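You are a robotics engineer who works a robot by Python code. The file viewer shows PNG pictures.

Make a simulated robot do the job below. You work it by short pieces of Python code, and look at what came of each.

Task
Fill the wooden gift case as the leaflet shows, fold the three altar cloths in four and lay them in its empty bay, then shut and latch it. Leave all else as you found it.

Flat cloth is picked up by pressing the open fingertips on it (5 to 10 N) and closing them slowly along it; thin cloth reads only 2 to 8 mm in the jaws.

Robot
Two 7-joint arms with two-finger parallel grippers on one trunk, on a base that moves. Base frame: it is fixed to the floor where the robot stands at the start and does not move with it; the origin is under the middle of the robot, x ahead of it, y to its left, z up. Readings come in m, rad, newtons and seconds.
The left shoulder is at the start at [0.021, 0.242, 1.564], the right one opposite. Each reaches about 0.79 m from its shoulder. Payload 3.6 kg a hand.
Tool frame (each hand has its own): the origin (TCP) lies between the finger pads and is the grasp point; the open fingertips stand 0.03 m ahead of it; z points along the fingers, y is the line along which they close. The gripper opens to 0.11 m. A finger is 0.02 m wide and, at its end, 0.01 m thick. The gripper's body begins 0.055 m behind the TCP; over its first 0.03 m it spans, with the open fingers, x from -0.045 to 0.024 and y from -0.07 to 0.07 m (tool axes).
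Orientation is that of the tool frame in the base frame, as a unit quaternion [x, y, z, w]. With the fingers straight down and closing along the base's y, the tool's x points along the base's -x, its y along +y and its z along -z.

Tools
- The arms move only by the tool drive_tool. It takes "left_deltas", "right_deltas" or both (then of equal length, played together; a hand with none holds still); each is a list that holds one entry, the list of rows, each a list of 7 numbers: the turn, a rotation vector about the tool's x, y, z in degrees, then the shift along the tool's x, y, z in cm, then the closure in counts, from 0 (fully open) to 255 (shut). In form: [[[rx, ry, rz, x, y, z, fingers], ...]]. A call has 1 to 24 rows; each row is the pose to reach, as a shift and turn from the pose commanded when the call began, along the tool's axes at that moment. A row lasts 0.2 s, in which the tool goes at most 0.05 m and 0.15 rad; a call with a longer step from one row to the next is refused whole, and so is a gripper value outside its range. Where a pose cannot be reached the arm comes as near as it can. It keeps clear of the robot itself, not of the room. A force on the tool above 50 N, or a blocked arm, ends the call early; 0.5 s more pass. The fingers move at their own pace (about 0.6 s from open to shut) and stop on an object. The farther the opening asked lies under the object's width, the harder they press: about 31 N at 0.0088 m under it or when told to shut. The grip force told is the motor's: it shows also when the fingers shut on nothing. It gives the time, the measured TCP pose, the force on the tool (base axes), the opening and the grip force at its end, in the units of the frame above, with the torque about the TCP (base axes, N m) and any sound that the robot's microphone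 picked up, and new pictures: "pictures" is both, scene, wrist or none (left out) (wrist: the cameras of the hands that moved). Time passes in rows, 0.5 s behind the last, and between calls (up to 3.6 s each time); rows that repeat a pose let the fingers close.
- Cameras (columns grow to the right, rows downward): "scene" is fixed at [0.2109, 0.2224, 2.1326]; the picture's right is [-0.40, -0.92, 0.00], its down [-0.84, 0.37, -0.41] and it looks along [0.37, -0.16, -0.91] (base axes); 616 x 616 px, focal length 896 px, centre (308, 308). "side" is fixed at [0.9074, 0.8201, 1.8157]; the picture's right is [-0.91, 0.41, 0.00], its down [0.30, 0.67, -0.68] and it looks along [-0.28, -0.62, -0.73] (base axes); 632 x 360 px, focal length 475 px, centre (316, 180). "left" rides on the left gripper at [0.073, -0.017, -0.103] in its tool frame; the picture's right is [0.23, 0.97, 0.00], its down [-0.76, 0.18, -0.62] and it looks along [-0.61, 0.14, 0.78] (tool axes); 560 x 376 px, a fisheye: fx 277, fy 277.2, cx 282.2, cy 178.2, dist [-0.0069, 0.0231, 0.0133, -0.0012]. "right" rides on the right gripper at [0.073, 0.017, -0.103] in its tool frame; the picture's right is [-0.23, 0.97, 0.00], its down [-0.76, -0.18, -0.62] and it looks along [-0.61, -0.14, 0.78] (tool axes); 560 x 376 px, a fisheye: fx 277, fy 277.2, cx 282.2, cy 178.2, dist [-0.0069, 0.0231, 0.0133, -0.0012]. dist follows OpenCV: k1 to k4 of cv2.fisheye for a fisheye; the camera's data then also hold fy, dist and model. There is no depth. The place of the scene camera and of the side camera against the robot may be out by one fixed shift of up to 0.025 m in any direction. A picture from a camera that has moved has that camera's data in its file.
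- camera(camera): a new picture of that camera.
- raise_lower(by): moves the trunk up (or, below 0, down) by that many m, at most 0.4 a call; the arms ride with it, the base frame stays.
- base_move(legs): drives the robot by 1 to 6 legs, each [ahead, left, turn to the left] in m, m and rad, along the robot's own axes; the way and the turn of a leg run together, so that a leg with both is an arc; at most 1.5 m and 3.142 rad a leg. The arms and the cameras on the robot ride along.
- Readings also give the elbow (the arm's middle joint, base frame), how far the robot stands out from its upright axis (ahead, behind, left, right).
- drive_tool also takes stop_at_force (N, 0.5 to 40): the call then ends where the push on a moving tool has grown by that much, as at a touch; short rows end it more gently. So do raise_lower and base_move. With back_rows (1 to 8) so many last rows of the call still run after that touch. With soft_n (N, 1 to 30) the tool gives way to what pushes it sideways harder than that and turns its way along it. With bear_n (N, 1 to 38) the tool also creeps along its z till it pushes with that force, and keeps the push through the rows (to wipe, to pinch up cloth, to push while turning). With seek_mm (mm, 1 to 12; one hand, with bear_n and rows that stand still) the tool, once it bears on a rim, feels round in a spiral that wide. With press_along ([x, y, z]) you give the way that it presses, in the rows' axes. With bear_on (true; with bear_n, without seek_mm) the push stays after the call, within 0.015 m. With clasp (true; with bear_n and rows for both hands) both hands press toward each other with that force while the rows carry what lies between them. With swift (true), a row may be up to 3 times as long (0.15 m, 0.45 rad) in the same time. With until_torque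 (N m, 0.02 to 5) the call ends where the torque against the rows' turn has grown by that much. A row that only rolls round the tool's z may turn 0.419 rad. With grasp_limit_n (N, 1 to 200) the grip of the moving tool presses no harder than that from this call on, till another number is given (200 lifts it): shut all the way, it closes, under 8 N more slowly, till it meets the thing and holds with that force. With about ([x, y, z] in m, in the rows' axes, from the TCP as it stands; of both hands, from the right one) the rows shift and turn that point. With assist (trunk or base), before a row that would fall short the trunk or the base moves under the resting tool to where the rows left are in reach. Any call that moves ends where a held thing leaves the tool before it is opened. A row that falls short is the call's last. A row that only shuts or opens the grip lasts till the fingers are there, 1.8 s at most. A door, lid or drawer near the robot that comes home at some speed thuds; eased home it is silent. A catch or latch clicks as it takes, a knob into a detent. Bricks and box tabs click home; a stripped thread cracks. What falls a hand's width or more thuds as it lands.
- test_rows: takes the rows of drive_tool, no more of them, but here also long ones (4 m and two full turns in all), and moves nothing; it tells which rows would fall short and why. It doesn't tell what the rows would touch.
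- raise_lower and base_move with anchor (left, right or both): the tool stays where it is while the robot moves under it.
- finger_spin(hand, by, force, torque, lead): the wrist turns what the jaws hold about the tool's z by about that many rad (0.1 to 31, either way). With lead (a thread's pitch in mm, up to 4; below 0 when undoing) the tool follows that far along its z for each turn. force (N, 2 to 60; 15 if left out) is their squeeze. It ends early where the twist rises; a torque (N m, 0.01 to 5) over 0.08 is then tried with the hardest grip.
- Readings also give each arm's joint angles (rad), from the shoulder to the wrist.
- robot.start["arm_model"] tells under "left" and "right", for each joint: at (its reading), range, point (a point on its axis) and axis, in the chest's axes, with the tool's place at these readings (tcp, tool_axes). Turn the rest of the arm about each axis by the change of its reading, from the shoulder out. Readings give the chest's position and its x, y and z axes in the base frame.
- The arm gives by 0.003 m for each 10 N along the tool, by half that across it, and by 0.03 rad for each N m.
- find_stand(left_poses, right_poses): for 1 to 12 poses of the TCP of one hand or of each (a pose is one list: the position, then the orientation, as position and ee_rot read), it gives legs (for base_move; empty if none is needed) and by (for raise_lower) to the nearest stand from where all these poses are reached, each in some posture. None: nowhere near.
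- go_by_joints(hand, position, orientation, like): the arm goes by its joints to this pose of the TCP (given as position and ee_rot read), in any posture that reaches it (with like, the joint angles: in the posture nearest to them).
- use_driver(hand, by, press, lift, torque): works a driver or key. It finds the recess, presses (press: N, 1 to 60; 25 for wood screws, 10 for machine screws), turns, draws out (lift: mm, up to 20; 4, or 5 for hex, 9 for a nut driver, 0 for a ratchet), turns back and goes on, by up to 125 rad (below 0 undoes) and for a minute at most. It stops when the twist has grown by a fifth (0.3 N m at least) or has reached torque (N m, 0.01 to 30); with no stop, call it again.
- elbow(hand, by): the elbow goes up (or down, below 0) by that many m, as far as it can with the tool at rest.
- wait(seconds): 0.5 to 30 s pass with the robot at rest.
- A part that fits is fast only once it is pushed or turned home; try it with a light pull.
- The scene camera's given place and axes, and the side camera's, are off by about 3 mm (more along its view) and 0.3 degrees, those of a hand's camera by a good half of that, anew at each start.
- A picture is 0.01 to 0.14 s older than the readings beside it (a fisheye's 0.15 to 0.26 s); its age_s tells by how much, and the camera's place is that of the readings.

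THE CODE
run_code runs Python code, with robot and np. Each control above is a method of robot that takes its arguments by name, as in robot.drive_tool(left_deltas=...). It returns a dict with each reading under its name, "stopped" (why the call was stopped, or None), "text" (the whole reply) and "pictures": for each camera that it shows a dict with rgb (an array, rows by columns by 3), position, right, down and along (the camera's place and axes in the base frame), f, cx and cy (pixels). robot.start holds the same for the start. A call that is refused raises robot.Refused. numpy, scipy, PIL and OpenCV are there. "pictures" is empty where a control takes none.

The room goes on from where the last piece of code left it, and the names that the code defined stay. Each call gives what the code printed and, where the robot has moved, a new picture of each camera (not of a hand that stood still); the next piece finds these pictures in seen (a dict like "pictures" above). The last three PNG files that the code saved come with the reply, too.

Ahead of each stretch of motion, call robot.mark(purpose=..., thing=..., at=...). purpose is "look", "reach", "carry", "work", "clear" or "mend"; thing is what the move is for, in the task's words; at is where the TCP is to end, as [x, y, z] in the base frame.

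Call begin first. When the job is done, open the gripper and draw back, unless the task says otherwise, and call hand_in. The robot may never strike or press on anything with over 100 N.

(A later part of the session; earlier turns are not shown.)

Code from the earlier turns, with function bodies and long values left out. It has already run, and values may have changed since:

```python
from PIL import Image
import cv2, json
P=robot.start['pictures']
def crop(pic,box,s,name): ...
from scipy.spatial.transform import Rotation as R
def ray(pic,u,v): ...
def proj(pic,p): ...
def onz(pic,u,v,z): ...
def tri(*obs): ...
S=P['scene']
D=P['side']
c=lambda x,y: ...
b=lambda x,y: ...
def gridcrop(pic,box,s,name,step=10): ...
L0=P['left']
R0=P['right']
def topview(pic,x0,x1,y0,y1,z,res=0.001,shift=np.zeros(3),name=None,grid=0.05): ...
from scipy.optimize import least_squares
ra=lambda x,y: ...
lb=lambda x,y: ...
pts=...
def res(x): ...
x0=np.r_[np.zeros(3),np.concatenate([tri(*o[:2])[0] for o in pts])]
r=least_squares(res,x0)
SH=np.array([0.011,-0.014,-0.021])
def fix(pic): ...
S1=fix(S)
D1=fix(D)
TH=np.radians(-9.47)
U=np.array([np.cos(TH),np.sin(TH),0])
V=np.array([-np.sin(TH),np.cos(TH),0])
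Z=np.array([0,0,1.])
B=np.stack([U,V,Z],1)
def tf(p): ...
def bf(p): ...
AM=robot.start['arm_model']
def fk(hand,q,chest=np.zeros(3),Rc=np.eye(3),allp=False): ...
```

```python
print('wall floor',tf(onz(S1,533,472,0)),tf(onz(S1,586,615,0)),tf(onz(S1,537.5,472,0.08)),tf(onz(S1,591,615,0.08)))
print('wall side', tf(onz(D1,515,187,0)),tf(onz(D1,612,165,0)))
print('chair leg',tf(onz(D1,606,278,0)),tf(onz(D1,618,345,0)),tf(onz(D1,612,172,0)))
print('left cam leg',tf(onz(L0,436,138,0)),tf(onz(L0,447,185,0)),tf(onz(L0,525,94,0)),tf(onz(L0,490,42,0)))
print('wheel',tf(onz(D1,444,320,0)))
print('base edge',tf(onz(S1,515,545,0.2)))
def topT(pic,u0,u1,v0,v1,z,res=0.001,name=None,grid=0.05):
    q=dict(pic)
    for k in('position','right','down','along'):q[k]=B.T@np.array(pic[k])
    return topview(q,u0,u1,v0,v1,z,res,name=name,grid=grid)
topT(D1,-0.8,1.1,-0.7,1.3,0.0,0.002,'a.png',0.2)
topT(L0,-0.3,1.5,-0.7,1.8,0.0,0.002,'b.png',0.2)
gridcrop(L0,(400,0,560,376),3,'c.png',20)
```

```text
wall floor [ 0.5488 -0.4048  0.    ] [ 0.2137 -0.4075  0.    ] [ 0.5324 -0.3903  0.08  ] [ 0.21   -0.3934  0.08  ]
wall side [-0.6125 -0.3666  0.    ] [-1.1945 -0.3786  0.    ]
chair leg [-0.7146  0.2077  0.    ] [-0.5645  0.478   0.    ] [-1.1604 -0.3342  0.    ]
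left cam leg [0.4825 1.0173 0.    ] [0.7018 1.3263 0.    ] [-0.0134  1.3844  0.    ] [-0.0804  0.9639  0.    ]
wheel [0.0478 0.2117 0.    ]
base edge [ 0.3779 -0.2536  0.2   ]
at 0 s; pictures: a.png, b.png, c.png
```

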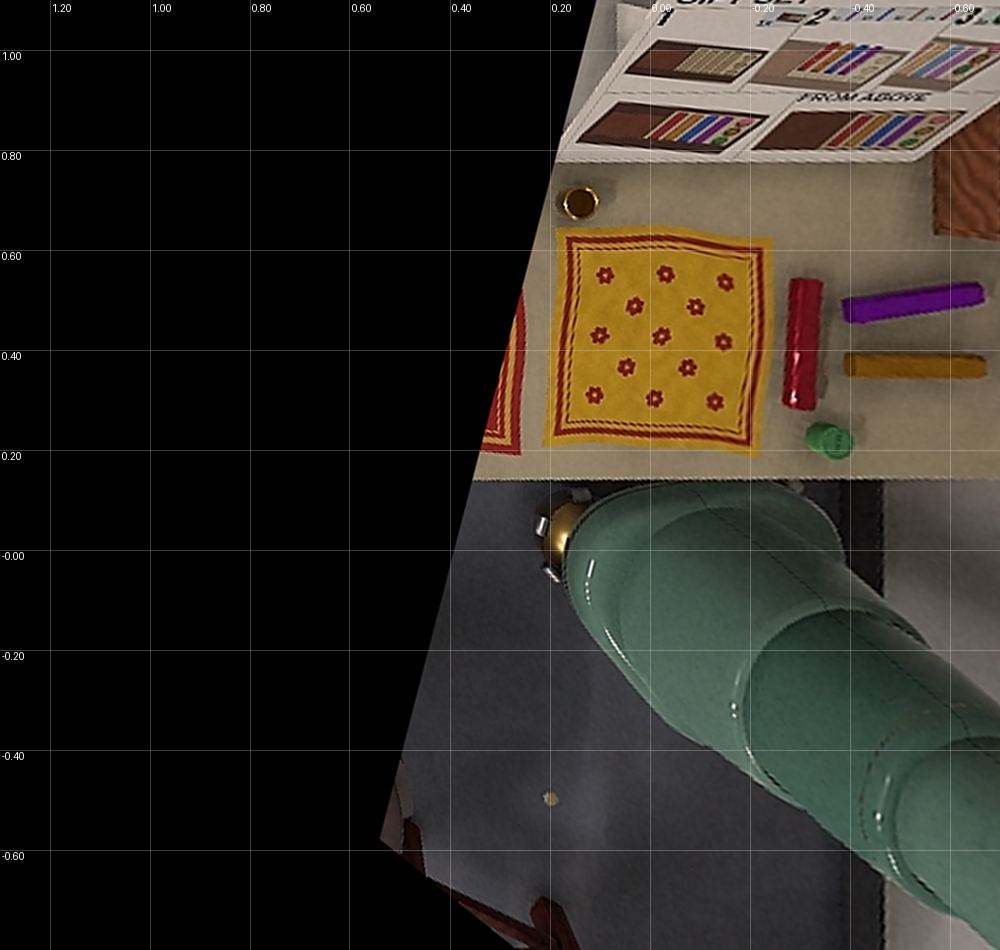

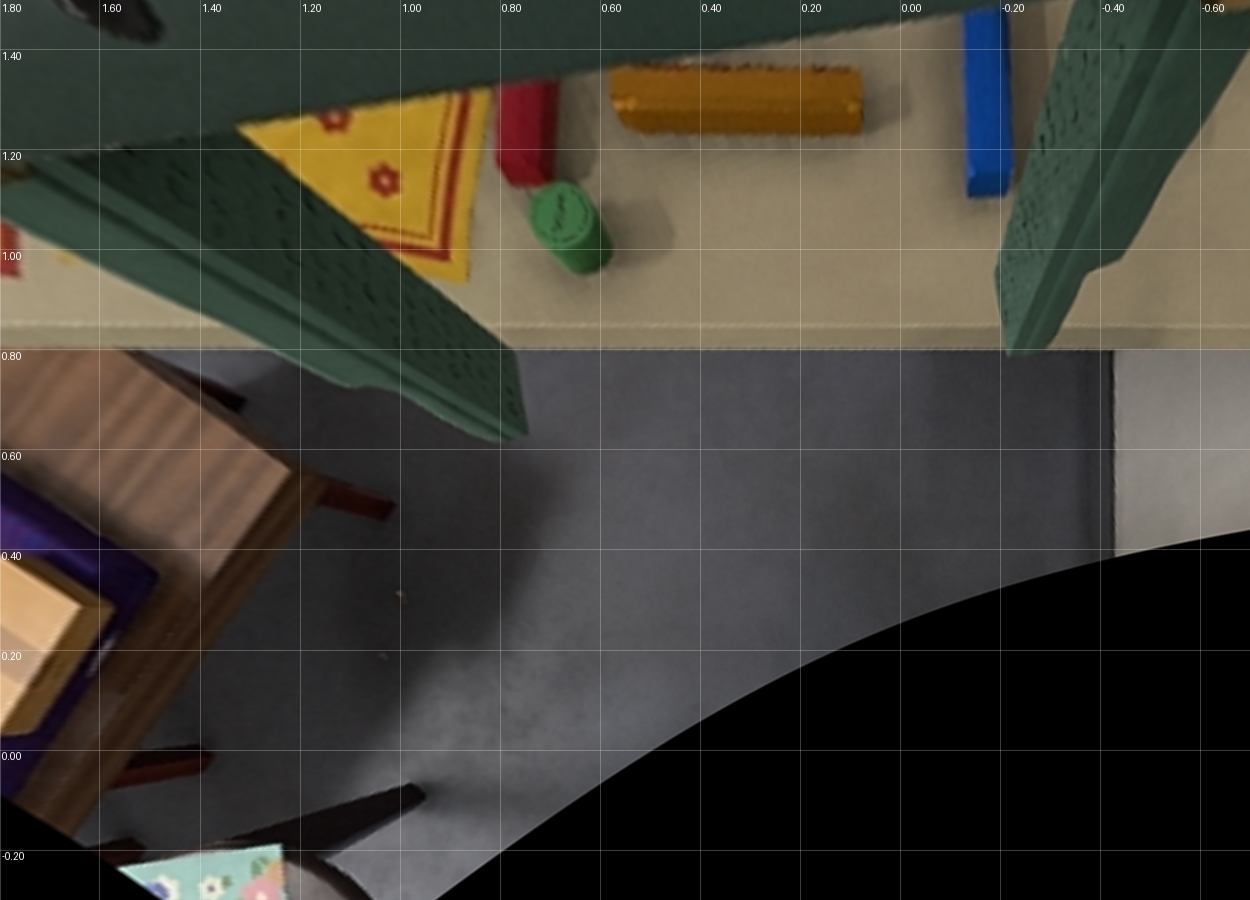

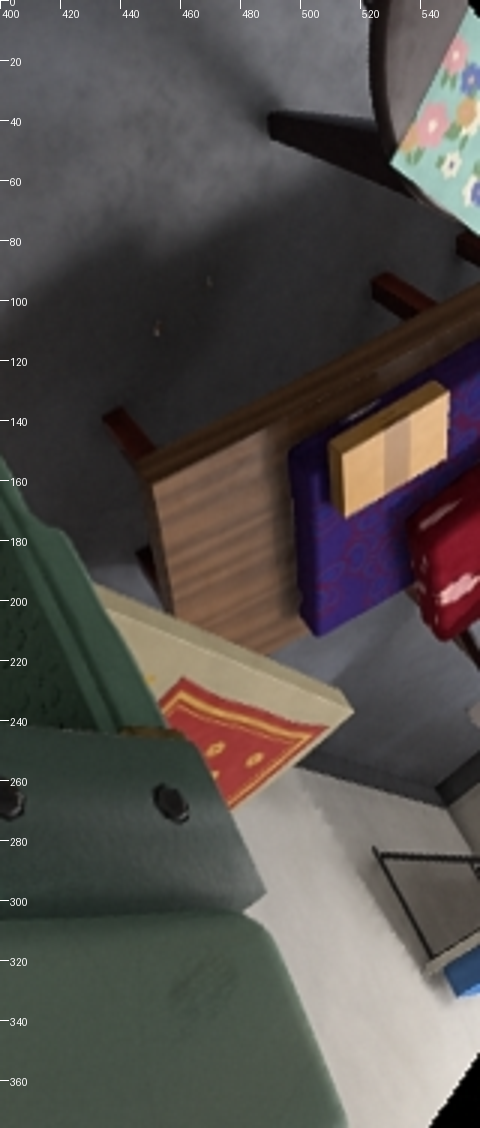

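```python
def axd(x,y):
    o,d=ray(D1,300+x/3,y/3)
    t=-(o[:2]@d[:2])/(d[:2]@d[:2]);p=o+t*d
    return round(np.linalg.norm(p[:2]),3),round(p[2],3)
for xy in [(480,10),(505,65),(545,205),(662,215),(485,285),(666,315),(440,400),(415,460),(638,470),(372,530),(355,570),(612,610),(310,680),(605,740)]:print(xy,axd(*xy))
a=lambda x,y:(S1,390+x/12,270+y/12)
d_=lambda x,y:(D1,230+x/16,110+y/16)
print('tab FL',tf(tri(a(148,492),d_(514,660))[0]))
print('tab BL',tf(tri(a(113,385),d_(425,680))[0]))
for nm,xy,z in [('tabFL',(148,495),.868),('tabFR',(592,392),.868),('tabBL',(113,385),.868),('tabBR',(558,283),.868),('hasp BL',(775,232),.868),('hasp BR',(930,200),.868),('hasp FL',(797,288),.868),('hasp FR',(950,258),.868)]:
    print(nm,tf(onz(*a(*xy),z)))
print('hasp top FL',tf(tri(a(797,288),d_(385,358))[0]))
print('lip FR',tf(tri(a(932,435),d_(443,400))[0]))
for z in (.82,.83,.84): print(z,tf(onz(*a(778,467),z)),tf(onz(*a(932,435),z)),tf(onz(*a(762,400),z)))
cc=lambda x,y:(S1,280+x/3.5,130+y/3.5)
for nm,xy in [('FL',(150,655)),('FR',(1097,438)),('BR',(947,96)),('BL',(47,297))]: print(nm,tf(onz(*cc(*xy),0.869)))
print(tf(onz(*cc(148,741),0.780)),tf(onz(*cc(1040,527),0.780)))
def ori(pitch=0,yaw=0,roll=0):
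    # fingers down, closing along v; pitch>0 leans the fingertips forward (+u); yaw about z; in base frame
    R0_=np.array([[-1,0,0],[0,1,0],[0,0,-1.]])
    return B@R.from_euler('z',yaw,degrees=True).as_matrix()@R.from_euler('x',roll,degrees=True).as_matrix()@R.from_euler('y',-pitch,degrees=True).as_matrix()@R0_
def pose(p,Rm): return list(bf(p))+list(R.from_matrix(Rm).as_quat())
print(ori(30)[:,2])
print(robot.find_stand(right_poses=[pose([0.845,-0.30,0.85],ori(20)),pose([0.79,-0.1,0.85],ori(15)),pose([0.52,-0.12,0.81],ori(15)),pose([0.67,-0.13,0.83],ori(60))]))
```

```text
(480, 10) (np.float64(0.151), np.float64(1.213))
(505, 65) (np.float64(0.12), np.float64(1.166))
(545, 205) (np.float64(0.053), np.float64(1.036))
(662, 215) (np.float64(0.047), np.float64(1.053))
(485, 285) (np.float64(0.086), np.float64(0.937))
(666, 315) (np.float64(0.082), np.float64(0.954))
(440, 400) (np.float64(0.099), np.float64(0.783))
(415, 460) (np.float64(0.109), np.float64(0.691))
(638, 470) (np.float64(0.113), np.float64(0.767))
(372, 530) (np.float64(0.136), np.float64(0.571))
(355, 570) (np.float64(0.145), np.float64(0.498))
(612, 610) (np.float64(0.145), np.float64(0.566))
(310, 680) (np.float64(0.169), np.float64(0.272))
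(605, 740) (np.float64(0.199), np.float64(0.363))
tab FL [ 0.6787 -0.0309  0.8707]
tab BL [ 0.6946 -0.0312  0.8693]
tabFL [ 0.681  -0.0323  0.868 ]
tabFR [ 0.6808 -0.0911  0.868 ]
tabBL [ 0.6967 -0.0324  0.868 ]
tabBR [ 0.6964 -0.0915  0.868 ]
hasp BL [ 0.6964 -0.1206  0.868 ]
hasp BR [ 0.6958 -0.1412  0.868 ]
hasp FL [ 0.6882 -0.1208  0.868 ]
hasp FR [ 0.6874 -0.1411  0.868 ]
hasp top FL [ 0.6872 -0.1203  0.8668]
lip FR [ 0.6754 -0.1397  0.8368]
0.82 [ 0.6836 -0.1243  0.82  ] [ 0.6829 -0.1454  0.82  ] [ 0.6933 -0.1253  0.82  ]
0.83 [ 0.6797 -0.1215  0.83  ] [ 0.6791 -0.1424  0.83  ] [ 0.6893 -0.1224  0.83  ]
0.84 [ 0.6758 -0.1186  0.84  ] [ 0.6752 -0.1394  0.84  ] [ 0.6854 -0.1196  0.84  ]
FL [0.701  0.0871 0.869 ]
FR [ 0.6986 -0.3484  0.869 ]
BR [ 0.8849 -0.3475  0.869 ]
BL [0.8842 0.0874 0.869 ]
[0.6967 0.0878 0.78  ] [ 0.6979 -0.3471  0.78  ]
[ 0.4932 -0.0823 -0.866 ]
{'stopped': None, 'text': 'legs: [[0.225, -0.075, 0.0]]\nby: -0.4', 'legs': [[0.225, -0.075, 0.0]], 'by': -0.4, 'pictures': {}}
at 0 s; pictures: scene, side
```

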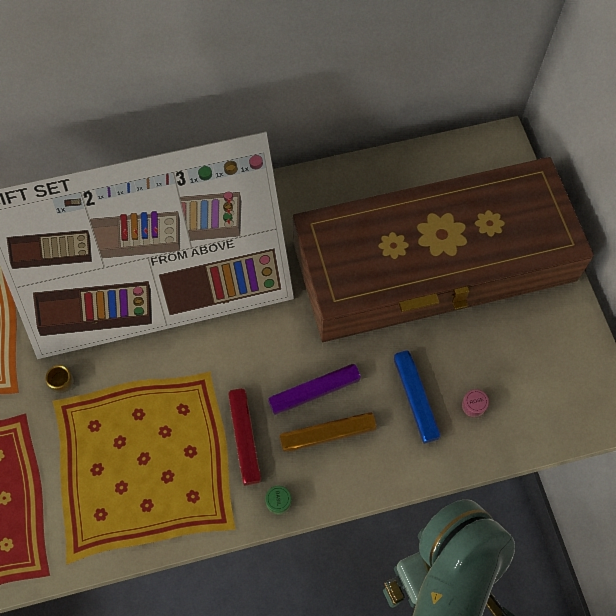

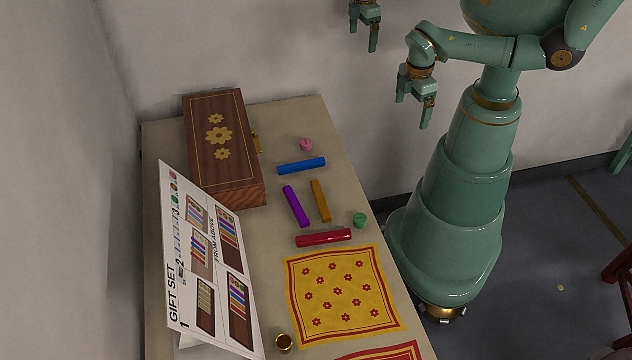

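```python
from scipy.spatial.transform import Slerp
ST=dict(robot.start)
def upd(r,show=True):
    global ST
    for k,v in r.items():
        if k not in('pictures',):ST[k]=v
    if show:
        print('t',r.get('clock'),'stopped:',r.get('stopped'))
        for l in r['text'].split('\n'):
            if not any(l.startswith(s) for s in('left_','right_','clock','trunk travel','robot x','stands out','chest')) and l.strip():print('  >',l)
        for h in('left','right'):
            print(' ',h,'P',tf(ST[h+'_position']),'dir',(B.T@R.from_quat(ST[h+'_ee_rot']).as_matrix()[:,2]).round(2),'F',tf(ST[h+'_force']).round(1),'w',ST[h+'_grip_width'],'gf',ST[h+'_finger_force'],'elb',tf(ST[h+'_elbow']).round(2),'q',np.round(ST[h+'_joint angles'],2))
    return r
def base_pose():
    x,y,h=ST['robot x, y, heading'];p=tf([x,y,0]);return p[0],p[1],np.degrees(h-TH)
def base_leg(u,v,hd=0):
    x,y,h=ST['robot x, y, heading'];t=bf([u,v,0]);d=np.array([t[0]-x,t[1]-y]);th=TH+np.radians(hd)-h
    a=-(h+th/2);Rm=np.array([[np.cos(a),-np.sin(a)],[np.sin(a),np.cos(a)]])
    d=Rm@d/np.sinc(th/2/np.pi)
    return [float(d[0]),float(d[1]),float(th)]
def cur(h): return tf(ST[h+'_position']),R.from_quat(ST[h+'_ee_rot']).as_matrix()
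def mark(purpose,thing,p): robot.mark(purpose=purpose,thing=thing,at=[float(x) for x in bf(p)])
leg=base_leg(0.23,0.08);print(leg)
mark('reach','wooden gift case',[0.50,-0.233,1.07])
r=upd(robot.base_move(legs=[leg]));print(base_pose(),ST['stands out'])
print({k:(v['position'],v['along']) for k,v in r['pictures'].items()})
```

```text
[0.2379424881366617, 0.060179079276738684, -0.16928268016386303]
t 4.8 stopped: None
  left P [0.5221 0.0896 1.0262] dir [-0.    0.01 -1.  ] F [ 0.1  0.  -0.1] w 0.11 gf 0.1 elb [0.33 0.3  1.26] q [ 0.18 -0.   -0.87  1.4   0.72 -1.85  1.44]
  right P [ 0.5084 -0.2313  1.071 ] dir [ 0. -0. -1.] F [-0.1 -0.2 -0.1] w 0.11 gf 0.0 elb [ 0.22 -0.16  1.25] q [-0.2  -0.01  0.24  1.9   2.46  2.1   2.19]
(np.float64(0.23787453122711472), np.float64(0.08063670004086498), np.float64(0.13078793936758198)) [0.34, 0.31, 0.31, 0.38]
{'scene': (array([0.2109, 0.2224, 2.1326]), array([ 0.3725, -0.1642, -0.9134]))}
at 5 s; pictures: scene, right, left, side
```

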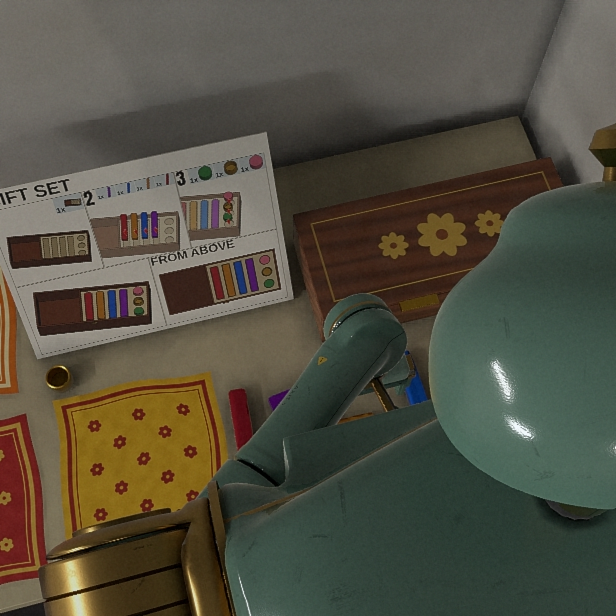

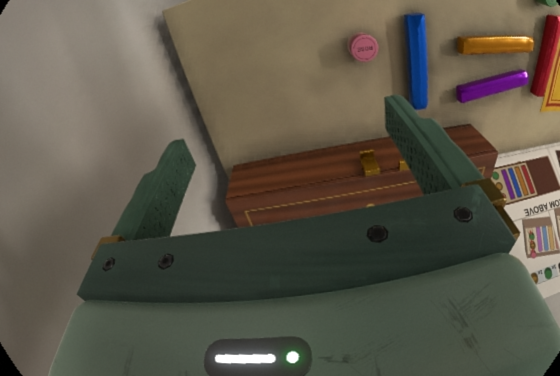

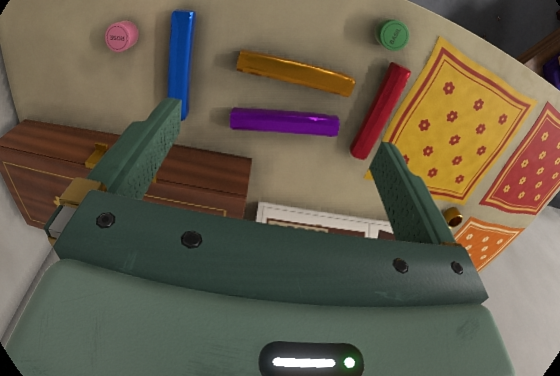

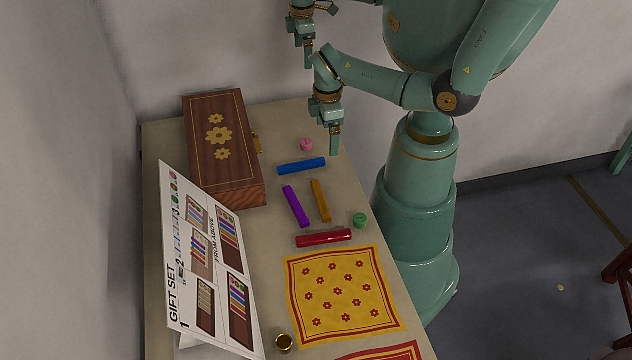

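```python
L1=seen['left'];R1=seen['right']
gridcrop(R1,(340,135,420,190),14,'a.png',10)
gridcrop(L1,(90,0,560,260),3,'b.png',20)
gridcrop(R1,(150,0,560,220),3.4,'c.png',20)
```

```text
at 5 s; pictures: a.png, b.png, c.png
```

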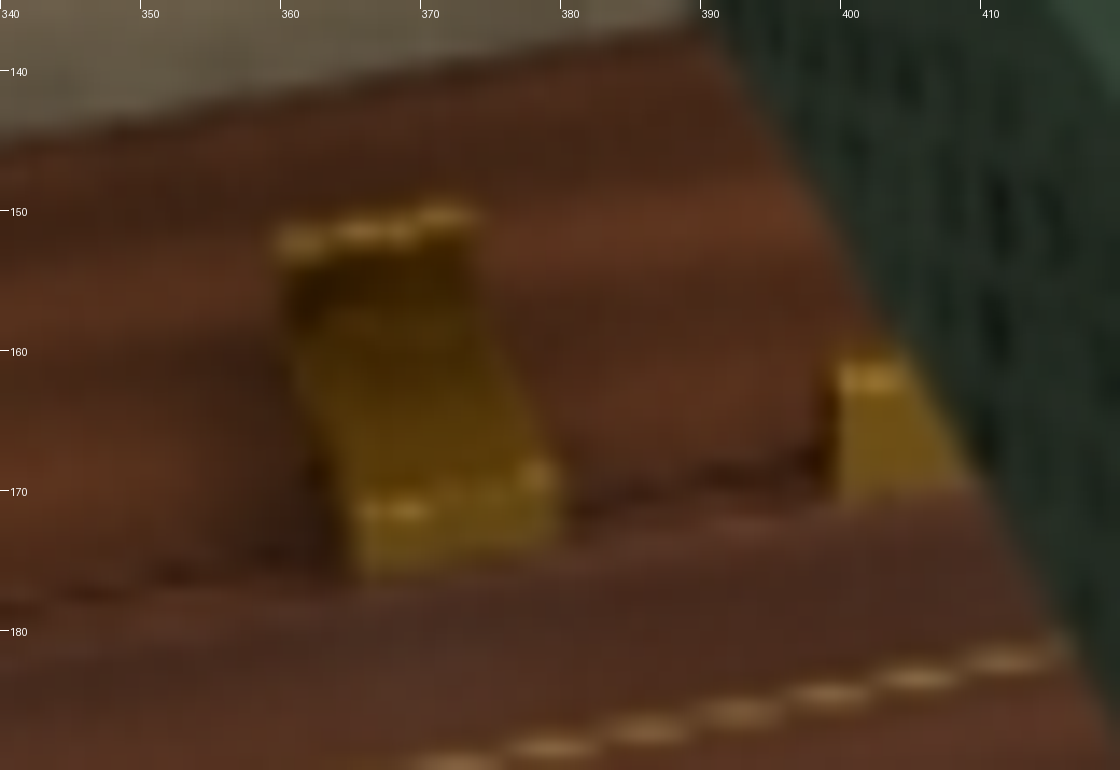

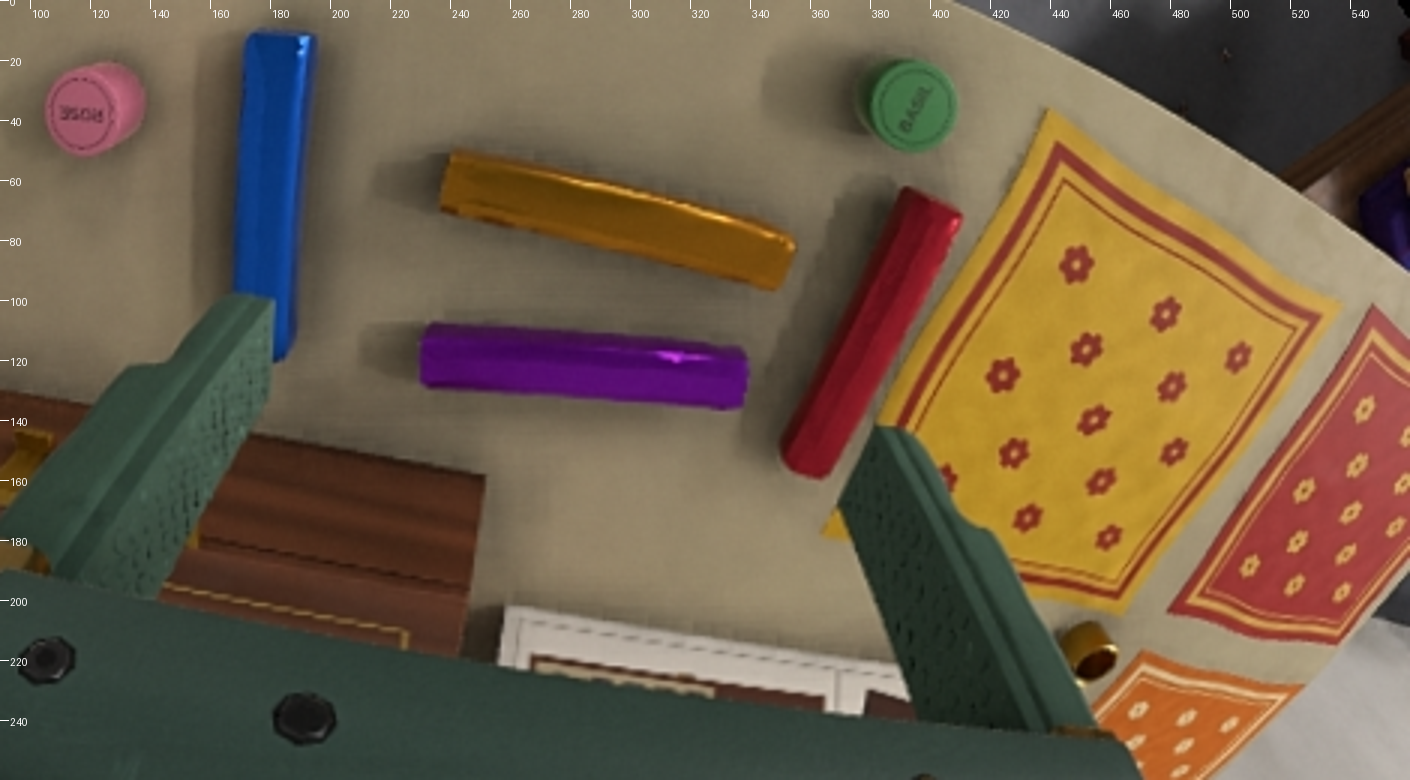

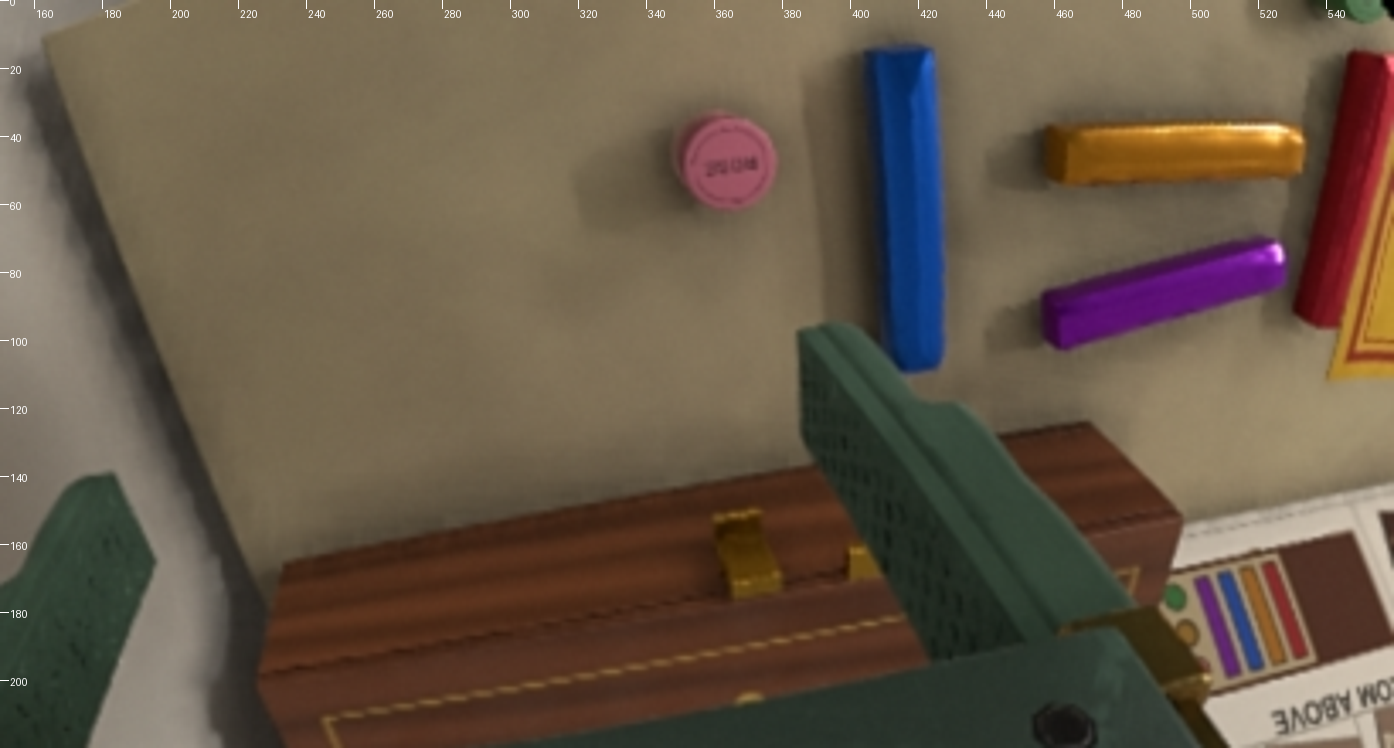

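```python
l1=lambda x,y:(L1,90+x/3,y/3)
r1=lambda x,y:(R1,150+x/3.4,y/3.4)
r1z=lambda x,y:(R1,340+x/14,135+y/14)
pts=[ [c(688,950),b(663,246),ra(156,406),l1(81,115),r1(730,164)],
 [(S,279,498),b(879,550),ra(929,232),lb(897,296),l1(914,107)],
 [(S,193.5,496),b(877,734),ra(1033,284),lb(1109,408),l1(1076,264)],
 [(S,143,458.5),b(790,843),ra(1042,408),l1(1093,419)],
 [(S,235,529),b(946,652),ra(1021,159),lb(1097,257),l1(1048,107)],
 [(S,100,514),b(937,931),l1(1238,357)],
 [c(148,741),b(507,496),l1(486,476),r1(1088,421)],
 [c(192,600),b(455,389),l1(406,633),r1(1136,567)],
 [c(1027,401),b(376,52),r1(325,719)],
 [(S,390+797/12,270+288/12),(D,230+385/16,110+358/16),r1z(555,470)],
 [(S,390+932/12,270+435/12),(D,230+443/16,110+400/16),r1z(275,240)],
]
x0=np.r_[np.zeros(3),np.concatenate([tri(*o[:2])[0] for o in pts])]
r=least_squares(res,x0);print(r.x[:3]);print((r.x[3:].reshape(-1,3))@B);print(np.abs(r.fun).max(),np.std(r.fun))
for o in pts:
    if len(o)>3: t=tri(*o[2:]);print(tf(t[0]),t[1])

def Rlog(Rm): return R.from_matrix(Rm).as_rotvec()
def g2c(w): return float(np.clip((0.11-w)/0.11*255,0,255))
GR={'left':0.,'right':0.}
def path(h,wps,vmax=0.045,wmax=0.135,blend=0.04,n=None,ease=True,start=None):
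    """wps: list of (pos_table, Rbase or None, counts or None); returns list of (p,R,g) per row"""
    p0,R0_=start or cur(h);K=[(np.array(p0),R0_,GR[h])]
    for w in wps:
        K.append((np.array(w[0],float),K[-1][1] if len(w)<2 or w[1] is None else w[1],K[-1][2] if len(w)<3 or w[2] is None else w[2]))
    s=[0]
    for a_,b_ in zip(K,K[1:]):
        s.append(s[-1]+max(np.linalg.norm(b_[0]-a_[0])/vmax,np.linalg.norm(Rlog(a_[1].T@b_[1]))/wmax,1e-3))
    s=np.array(s);Pk=np.array([k[0] for k in K]);sl=Slerp(s,R.from_matrix([k[1] for k in K]));Gk=[k[2] for k in K]
    lin=lambda t:np.array([np.interp(t,s,Pk[:,i]) for i in range(3)])
    def pos(t):
        for i in range(1,len(s)-1):
            w=min(blend/vmax,(s[i]-s[i-1])/2,(s[i+1]-s[i])/2)
            if abs(t-s[i])<w:
                x=(t-s[i]+w)/(2*w);return (1-x)**2*lin(s[i]-w)+2*x*(1-x)*Pk[i]+x*x*lin(s[i]+w)
        return lin(t)
    N=n or max(1,int(np.ceil(s[-1]+(1.3 if ease else 0))))
    wt=np.ones(N)
    if ease and N>=3: wt[0]=0.55;wt[-1]=0.35;wt[-2]=min(wt[-2],0.8)
    ts=np.minimum(np.cumsum(wt)/wt.sum()*s[-1],s[-1])
    return [(pos(t),sl(t).as_matrix(),float(np.interp(t,s,Gk))) for t in ts]
def rows_of(h,seq):
    p0,R0_=cur(h)
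    return [[*np.degrees(Rlog(R0_.T@Rm)).tolist(),*(100*R0_.T@bf(p-p0)).tolist(),float(g)] for p,Rm,g in seq]
def play(left=None,right=None,test=False,show=True,**kw):
    a={}
    if left:a['left_deltas']=[rows_of('left',left)]
    if right:a['right_deltas']=[rows_of('right',right)]
    if test:
        r=robot.test_rows(**a);print(r['text']);return r
    r=upd(robot.drive_tool(**a,**kw),show)
    if left:GR['left']=left[-1][2]
    if right:GR['right']=right[-1][2]
    return r
def go(h,wps,test=False,pk={},**kw): return play(**{h:path(h,wps,**pk)},test=test,**kw)
def both(wl,wr,test=False,pk={},**kw):
    n=max(len(path('left',wl,**pk)),len(path('right',wr,**pk)))
    return play(path('left',wl,n=n,**pk),path('right',wr,n=n,**pk),test=test,**kw)
both([([0.56,0.40,1.27],ori(30))],[([0.60,-0.13,1.21],ori(45),g2c(0.045))],test=True)
```

```text
[ 0.0072 -0.0204 -0.0174]
[[ 0.532  -0.1221  0.8018]
 [ 0.461   0.2096  0.8066]
 [ 0.5006  0.3312  0.783 ]
 [ 0.576   0.3914  0.7835]
 [ 0.4378  0.2819  0.7822]
 [ 0.5085  0.4683  0.7871]
 [ 0.6928  0.0807  0.7815]
 [ 0.7171  0.0568  0.8742]
 [ 0.7181 -0.3333  0.8735]
 [ 0.6855 -0.129   0.8693]
 [ 0.674  -0.15    0.8375]]
0.004492493673743603 0.001739749316078627
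[ 0.5335 -0.1225  0.7997] [0.0029, 0.0025, 0.0005]
[0.4622 0.2141 0.8016] [0.0033, 0.0011, 0.0023]
[0.5027 0.3377 0.7772] [0.0044, 0.0013, 0.0033]
[0.5776 0.3954 0.7799] [0.0037, 0.0037]
[0.4383 0.2862 0.778 ] [0.0042, 0.0016, 0.0027]
[0.7002 0.0848 0.7706] [0.0016, 0.0016]
[0.7244 0.0594 0.8678] [0.0009, 0.0009]
every row is in reach
at 5 s; pictures: scene, side
```

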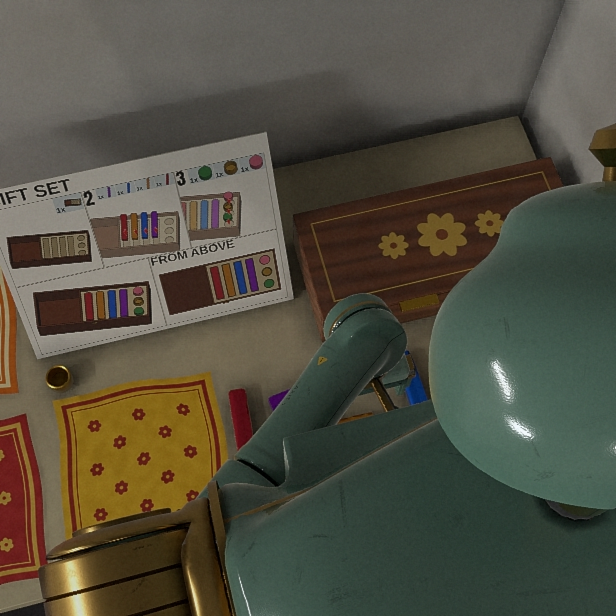

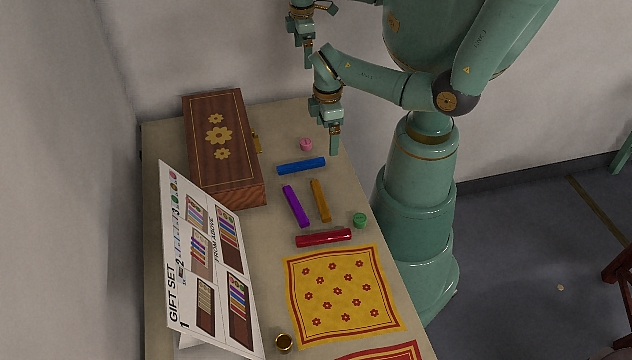

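```python
SH=np.array([0.008,-0.018,-0.020]);S1=fix(S);D1=fix(D)
mark('reach','latch of the gift case',[0.60,-0.135,0.89])
both([([0.54,0.43,1.28],ori(25))],[([0.60,-0.135,1.21],ori(45),g2c(0.045))])
r=upd(robot.raise_lower(by=-0.32));print(ST['chest position'],ST['stands out'])
```

```text
t 7.6 stopped: None
  > left joints allow a turn about the tool's z of: [5.76, -1.92]
  > right joints allow a turn about the tool's z of: [0.0, -6.283]
  left P [0.5396 0.4302 1.2802] dir [ 0.42  0.   -0.91] F [ 0.2 -0.4 -0.3] w 0.11 gf 0.0 elb [0.22 0.57 1.37] q [-0.35  0.9   0.17  2.47  1.32 -1.87  1.17]
  right P [ 0.5995 -0.1353  1.2106] dir [ 0.71  0.   -0.71] F [-0.4  0.4 -1.1] w 0.044 gf 0.0 elb [ 0.19 -0.14  1.26] q [-0.31 -0.05 -0.07  2.29  2.65  1.41  2.76]
t 11.9 stopped: None
  left P [0.5433 0.4299 0.9434] dir [ 0.37 -0.   -0.93] F [0.1 0.1 0. ] w 0.11 gf 0.0 elb [0.25 0.62 1.14] q [-0.52  1.2   0.2   2.51  1.21 -1.55  1.28]
  right P [ 0.5998 -0.1349  0.8914] dir [ 0.71  0.   -0.71] F [ 0.   0.3 -1.2] w 0.044 gf 0.1 elb [ 0.19 -0.14  0.95] q [-0.34 -0.05 -0.07  2.39  2.66  1.37  2.77]
[0.2833, 0.0352, 1.2437] [0.39, 0.31, 0.61, 0.3]
at 12 s; pictures: scene, right, left, side
```

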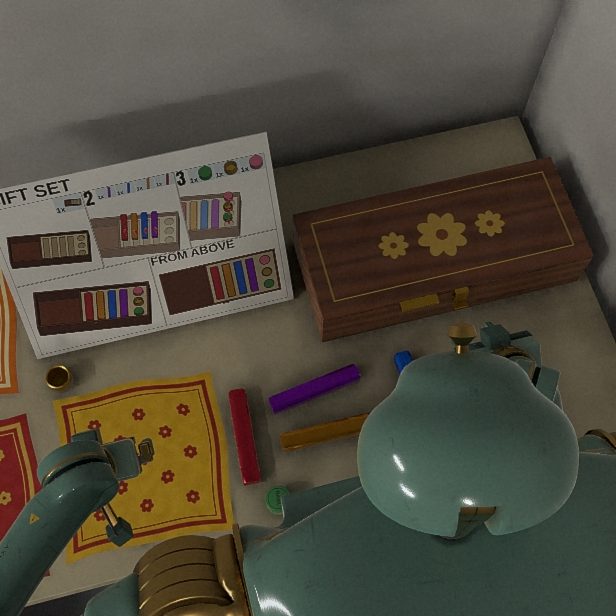

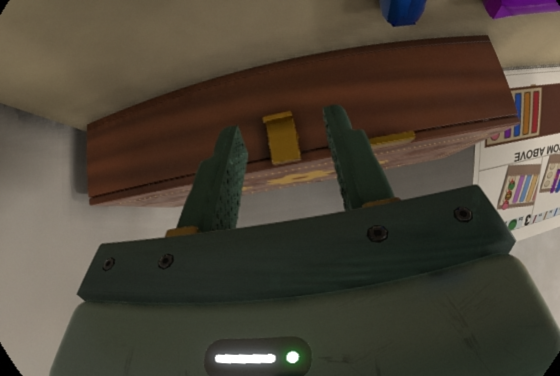

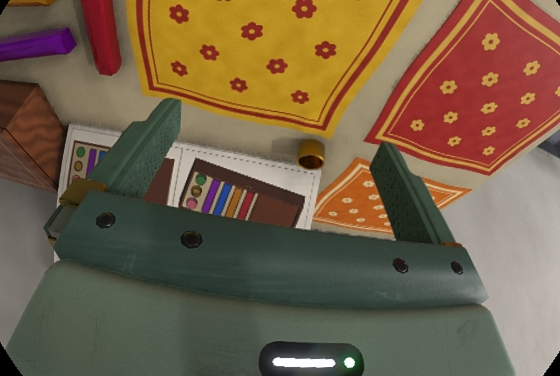

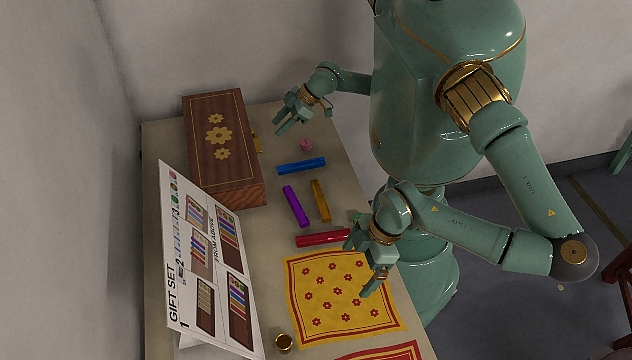

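```python
R2=seen['right'];L2=seen['left']
gridcrop(R2,(240,95,330,185),12,'a.png',10)
gridcrop(R2,(340,100,540,190),6,'b.png',10)
print(np.array(ST['chest axes'])@B, tf(ST['chest position']),base_pose())
```

```text
[[ 0.9949  0.0036 -0.1013]
 [-0.0037  1.     -0.0001]
 [ 0.1013  0.0005  0.9949]] [0.2736 0.0813 1.2437] (np.float64(0.23767725685010274), np.float64(0.08060379380779967), np.float64(0.13078793936758198))
at 12 s; pictures: a.png, b.png
```

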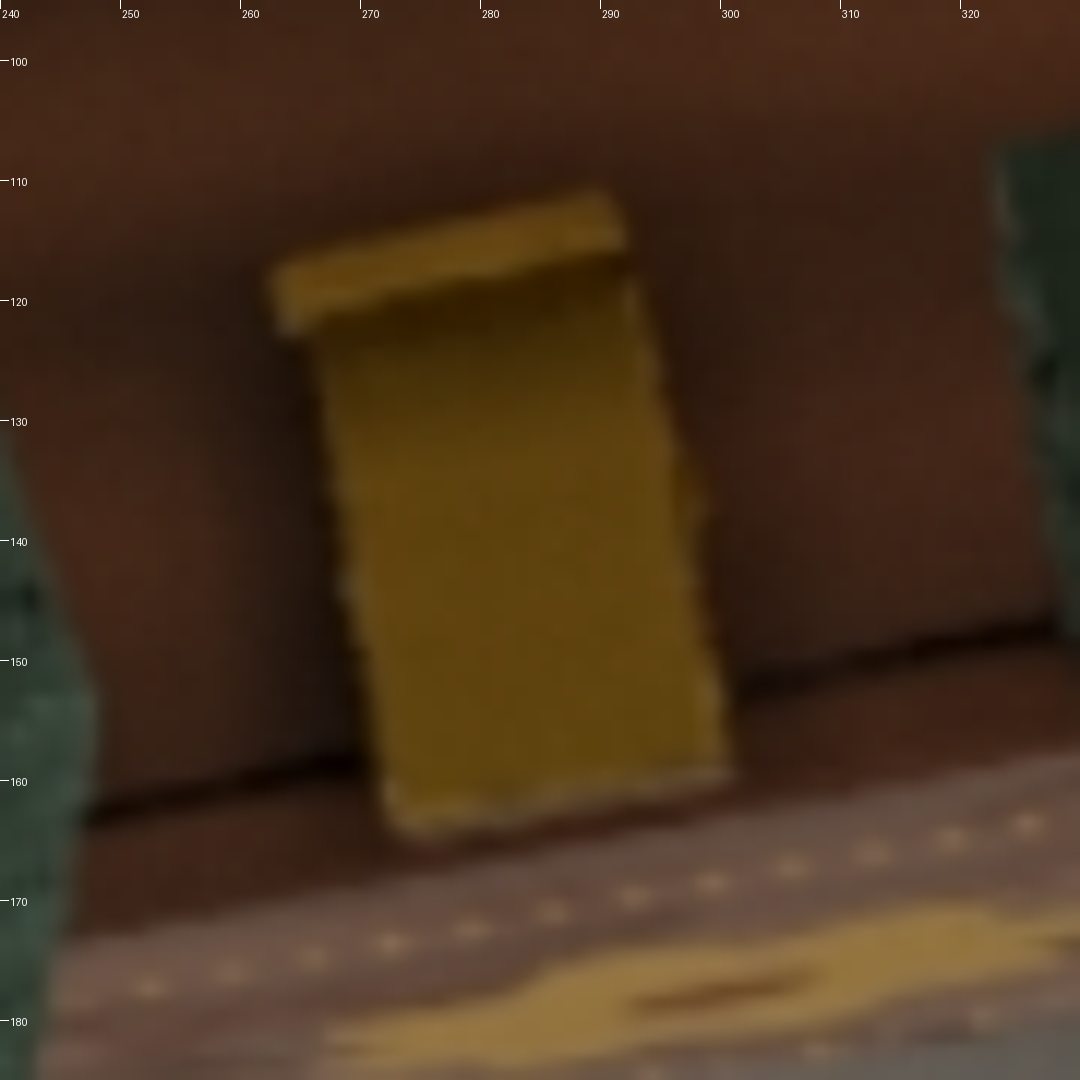

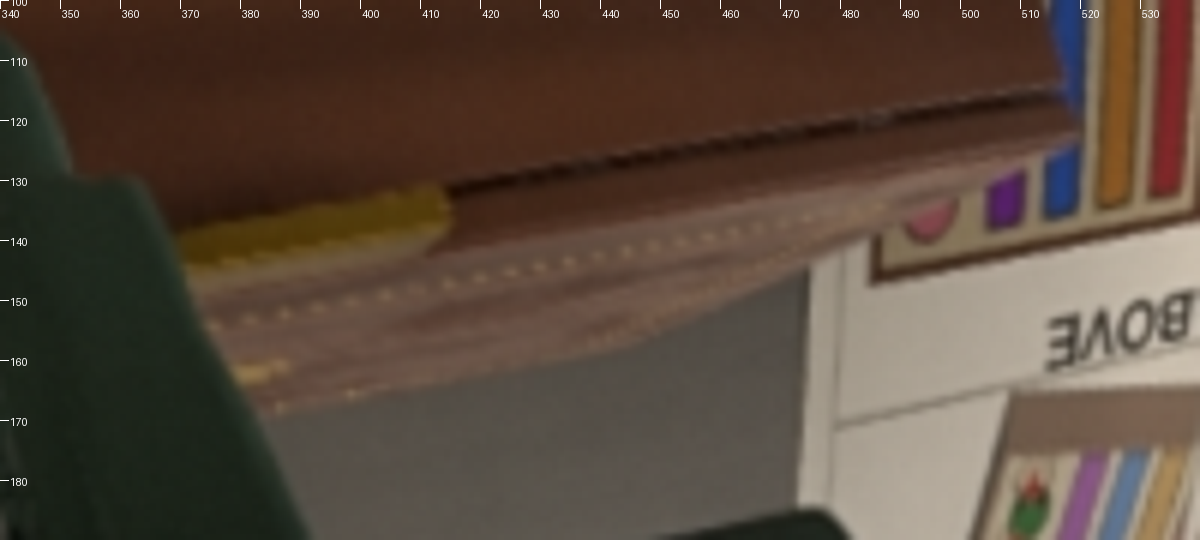

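```python
r2=lambda x,y:(R2,240+x/12,95+y/12)
r2b=lambda x,y:(R2,340+x/6,100+y/6)
def T(*o):
    p,e=tri(*o);return tf(p),e
print('lip top R',T(r2(283,332),r1z(275,245)),T(r2(283,332),(S1,390+932/12,270+435/12)))
print('lip top L',T(r2(625,245),r1z(478,218)),T(r2(625,245),(S1,390+778/12,270+467/12)))
print('hasp top L',T(r2(733,772),r1z(555,470)),T(r2(733,772),(S1,390+797/12,270+288/12)))
print('hasp top R',T(r2(392,832),r1z(355,512)),T(r2(392,832),(S1,390+950/12,270+258/12)))
print('tab FL top',T(r2b(452,222),(S1,390+148/12,270+495/12)))
print('lid FL top',T(r2b(1078,132),r1(1183,519)),T(r2b(1078,132),(S1,280+150/3.5,130+655/3.5)))
def onu(pic,x,y,u):
    o,d=ray(pic,x,y);o=tf(o);d=tf(d);return o+d*(u-o[0])/d[0]
for nm,o,u in [('gap',r2(900,660),.696),('lid top',r2(900,780),.696),('lip bot',r2(440,222),.674),('lip top',r2(455,290),.674),('tab bot',r2b(430,187),.678),('tab top',r2b(450,222),.678),('case bot',(R2,400,42),.696),('case botL',(R2,488,36),.696),('case botR',(R2,87,124),.696),('case topR',(R2,90,204),.696)]:
    print(nm,onu(*o,u))
# fingertips check
p,Rm=cur('right')
for s in(-1,1):
    for x in(-0.01,0.01):
        print(s,x,proj(R2,bf(p)+Rm@np.array([x,s*0.022,0.03])))
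gridcrop(R2,(170,90,410,240),5,'a.png',10)
```

```text
lip top R (array([ 0.6728, -0.1537,  0.8428]), [0.0003, 0.0003]) (array([ 0.6728, -0.1489,  0.8415]), [0.0051, 0.0051])
lip top L (array([ 0.675 , -0.1313,  0.8411]), [0.0006, 0.0006]) (array([ 0.6746, -0.1278,  0.8397]), [0.0042, 0.0042])
hasp top L (array([ 0.684 , -0.1317,  0.8738]), [0.0, 0.0]) (array([ 0.6848, -0.1281,  0.8726]), [0.0037, 0.0037])
hasp top R (array([ 0.6845, -0.1534,  0.8737]), [0.0007, 0.0007]) (array([ 0.6836, -0.1493,  0.8725]), [0.0047, 0.0047])
tab FL top (array([ 0.6789, -0.0386,  0.8721]), [0.0027, 0.0027])
lid FL top (array([0.6974, 0.08  , 0.8716]), [0.0009, 0.0009]) (array([0.6984, 0.0826, 0.8713]), [0.0003, 0.0003])
gap [ 0.696  -0.1199  0.8661]
lid top [ 0.696  -0.1214  0.8742]
lip bot [ 0.674  -0.1431  0.8371]
lip top [ 0.674  -0.1428  0.8418]
tab bot [ 0.678  -0.0435  0.8685]
tab top [ 0.678  -0.0419  0.8734]
case bot [ 0.696  -0.0214  0.7792]
case botL [0.696  0.0802 0.7793]
case botR [ 0.696  -0.3688  0.7791]
case topR [ 0.696  -0.3662  0.8738]
-1 -0.01 [250.0604 157.1951]
-1 0.01 [239.4659 127.4975]
1 -0.01 [325.7253 142.5809]
1 0.01 [320.1823 110.6984]
at 12 s; pictures: a.png
```

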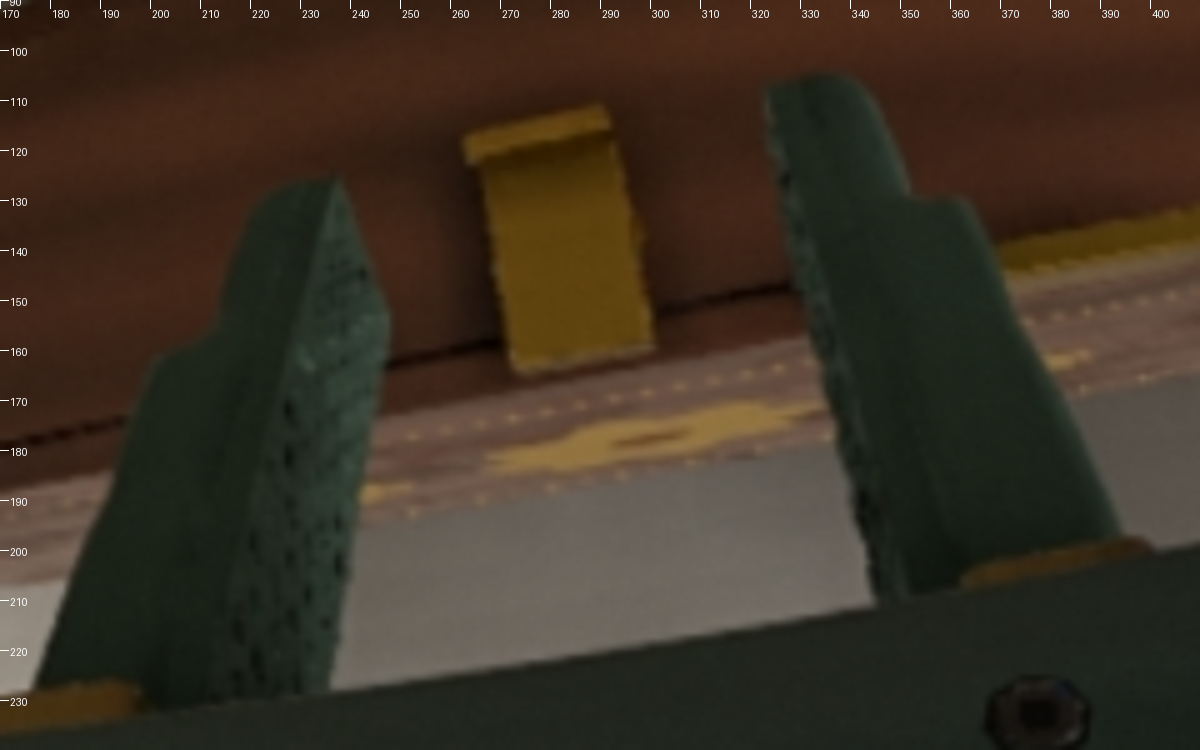

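```python
def dirv(Rm): return B.T@Rm[:,2]
def tcp_for(tip,Rm,d=0.03): return np.array(tip)-d*dirv(Rm)
Rh=ori(50);Ph=tcp_for([0.686,-0.1425,0.8345],Rh);print(Ph)
mark('reach','latch of the gift case',Ph)
go('right',[(Ph-0.02*dirv(Rh),Rh),(Ph,Rh)],pk=dict(vmax=0.025),stop_at_force=6)
r=robot.camera(camera='right');R3=r['pictures']['right']
gridcrop(R3,(170,60,410,240),5,'a.png',10)
```

```text
[ 0.663  -0.1425  0.8538]
t 15.4 stopped: None
  > right joints allow a turn about the tool's z of: [0.0, -6.283]
  left P [0.5433 0.4301 0.9424] dir [ 0.37 -0.   -0.93] F [-0.1  0.3 -0.2] w 0.11 gf 0.1 elb [0.25 0.61 1.14] q [-0.52  1.2   0.2   2.51  1.21 -1.54  1.28]
  right P [ 0.663  -0.143   0.8527] dir [ 0.76  0.   -0.64] F [ 0.1  0.2 -0.8] w 0.044 gf 0.2 elb [ 0.23 -0.14  0.94] q [-0.2  -0.06 -0.02  2.11  2.79  1.1   2.83]
at 15 s; pictures: scene, right, side, a.png
```

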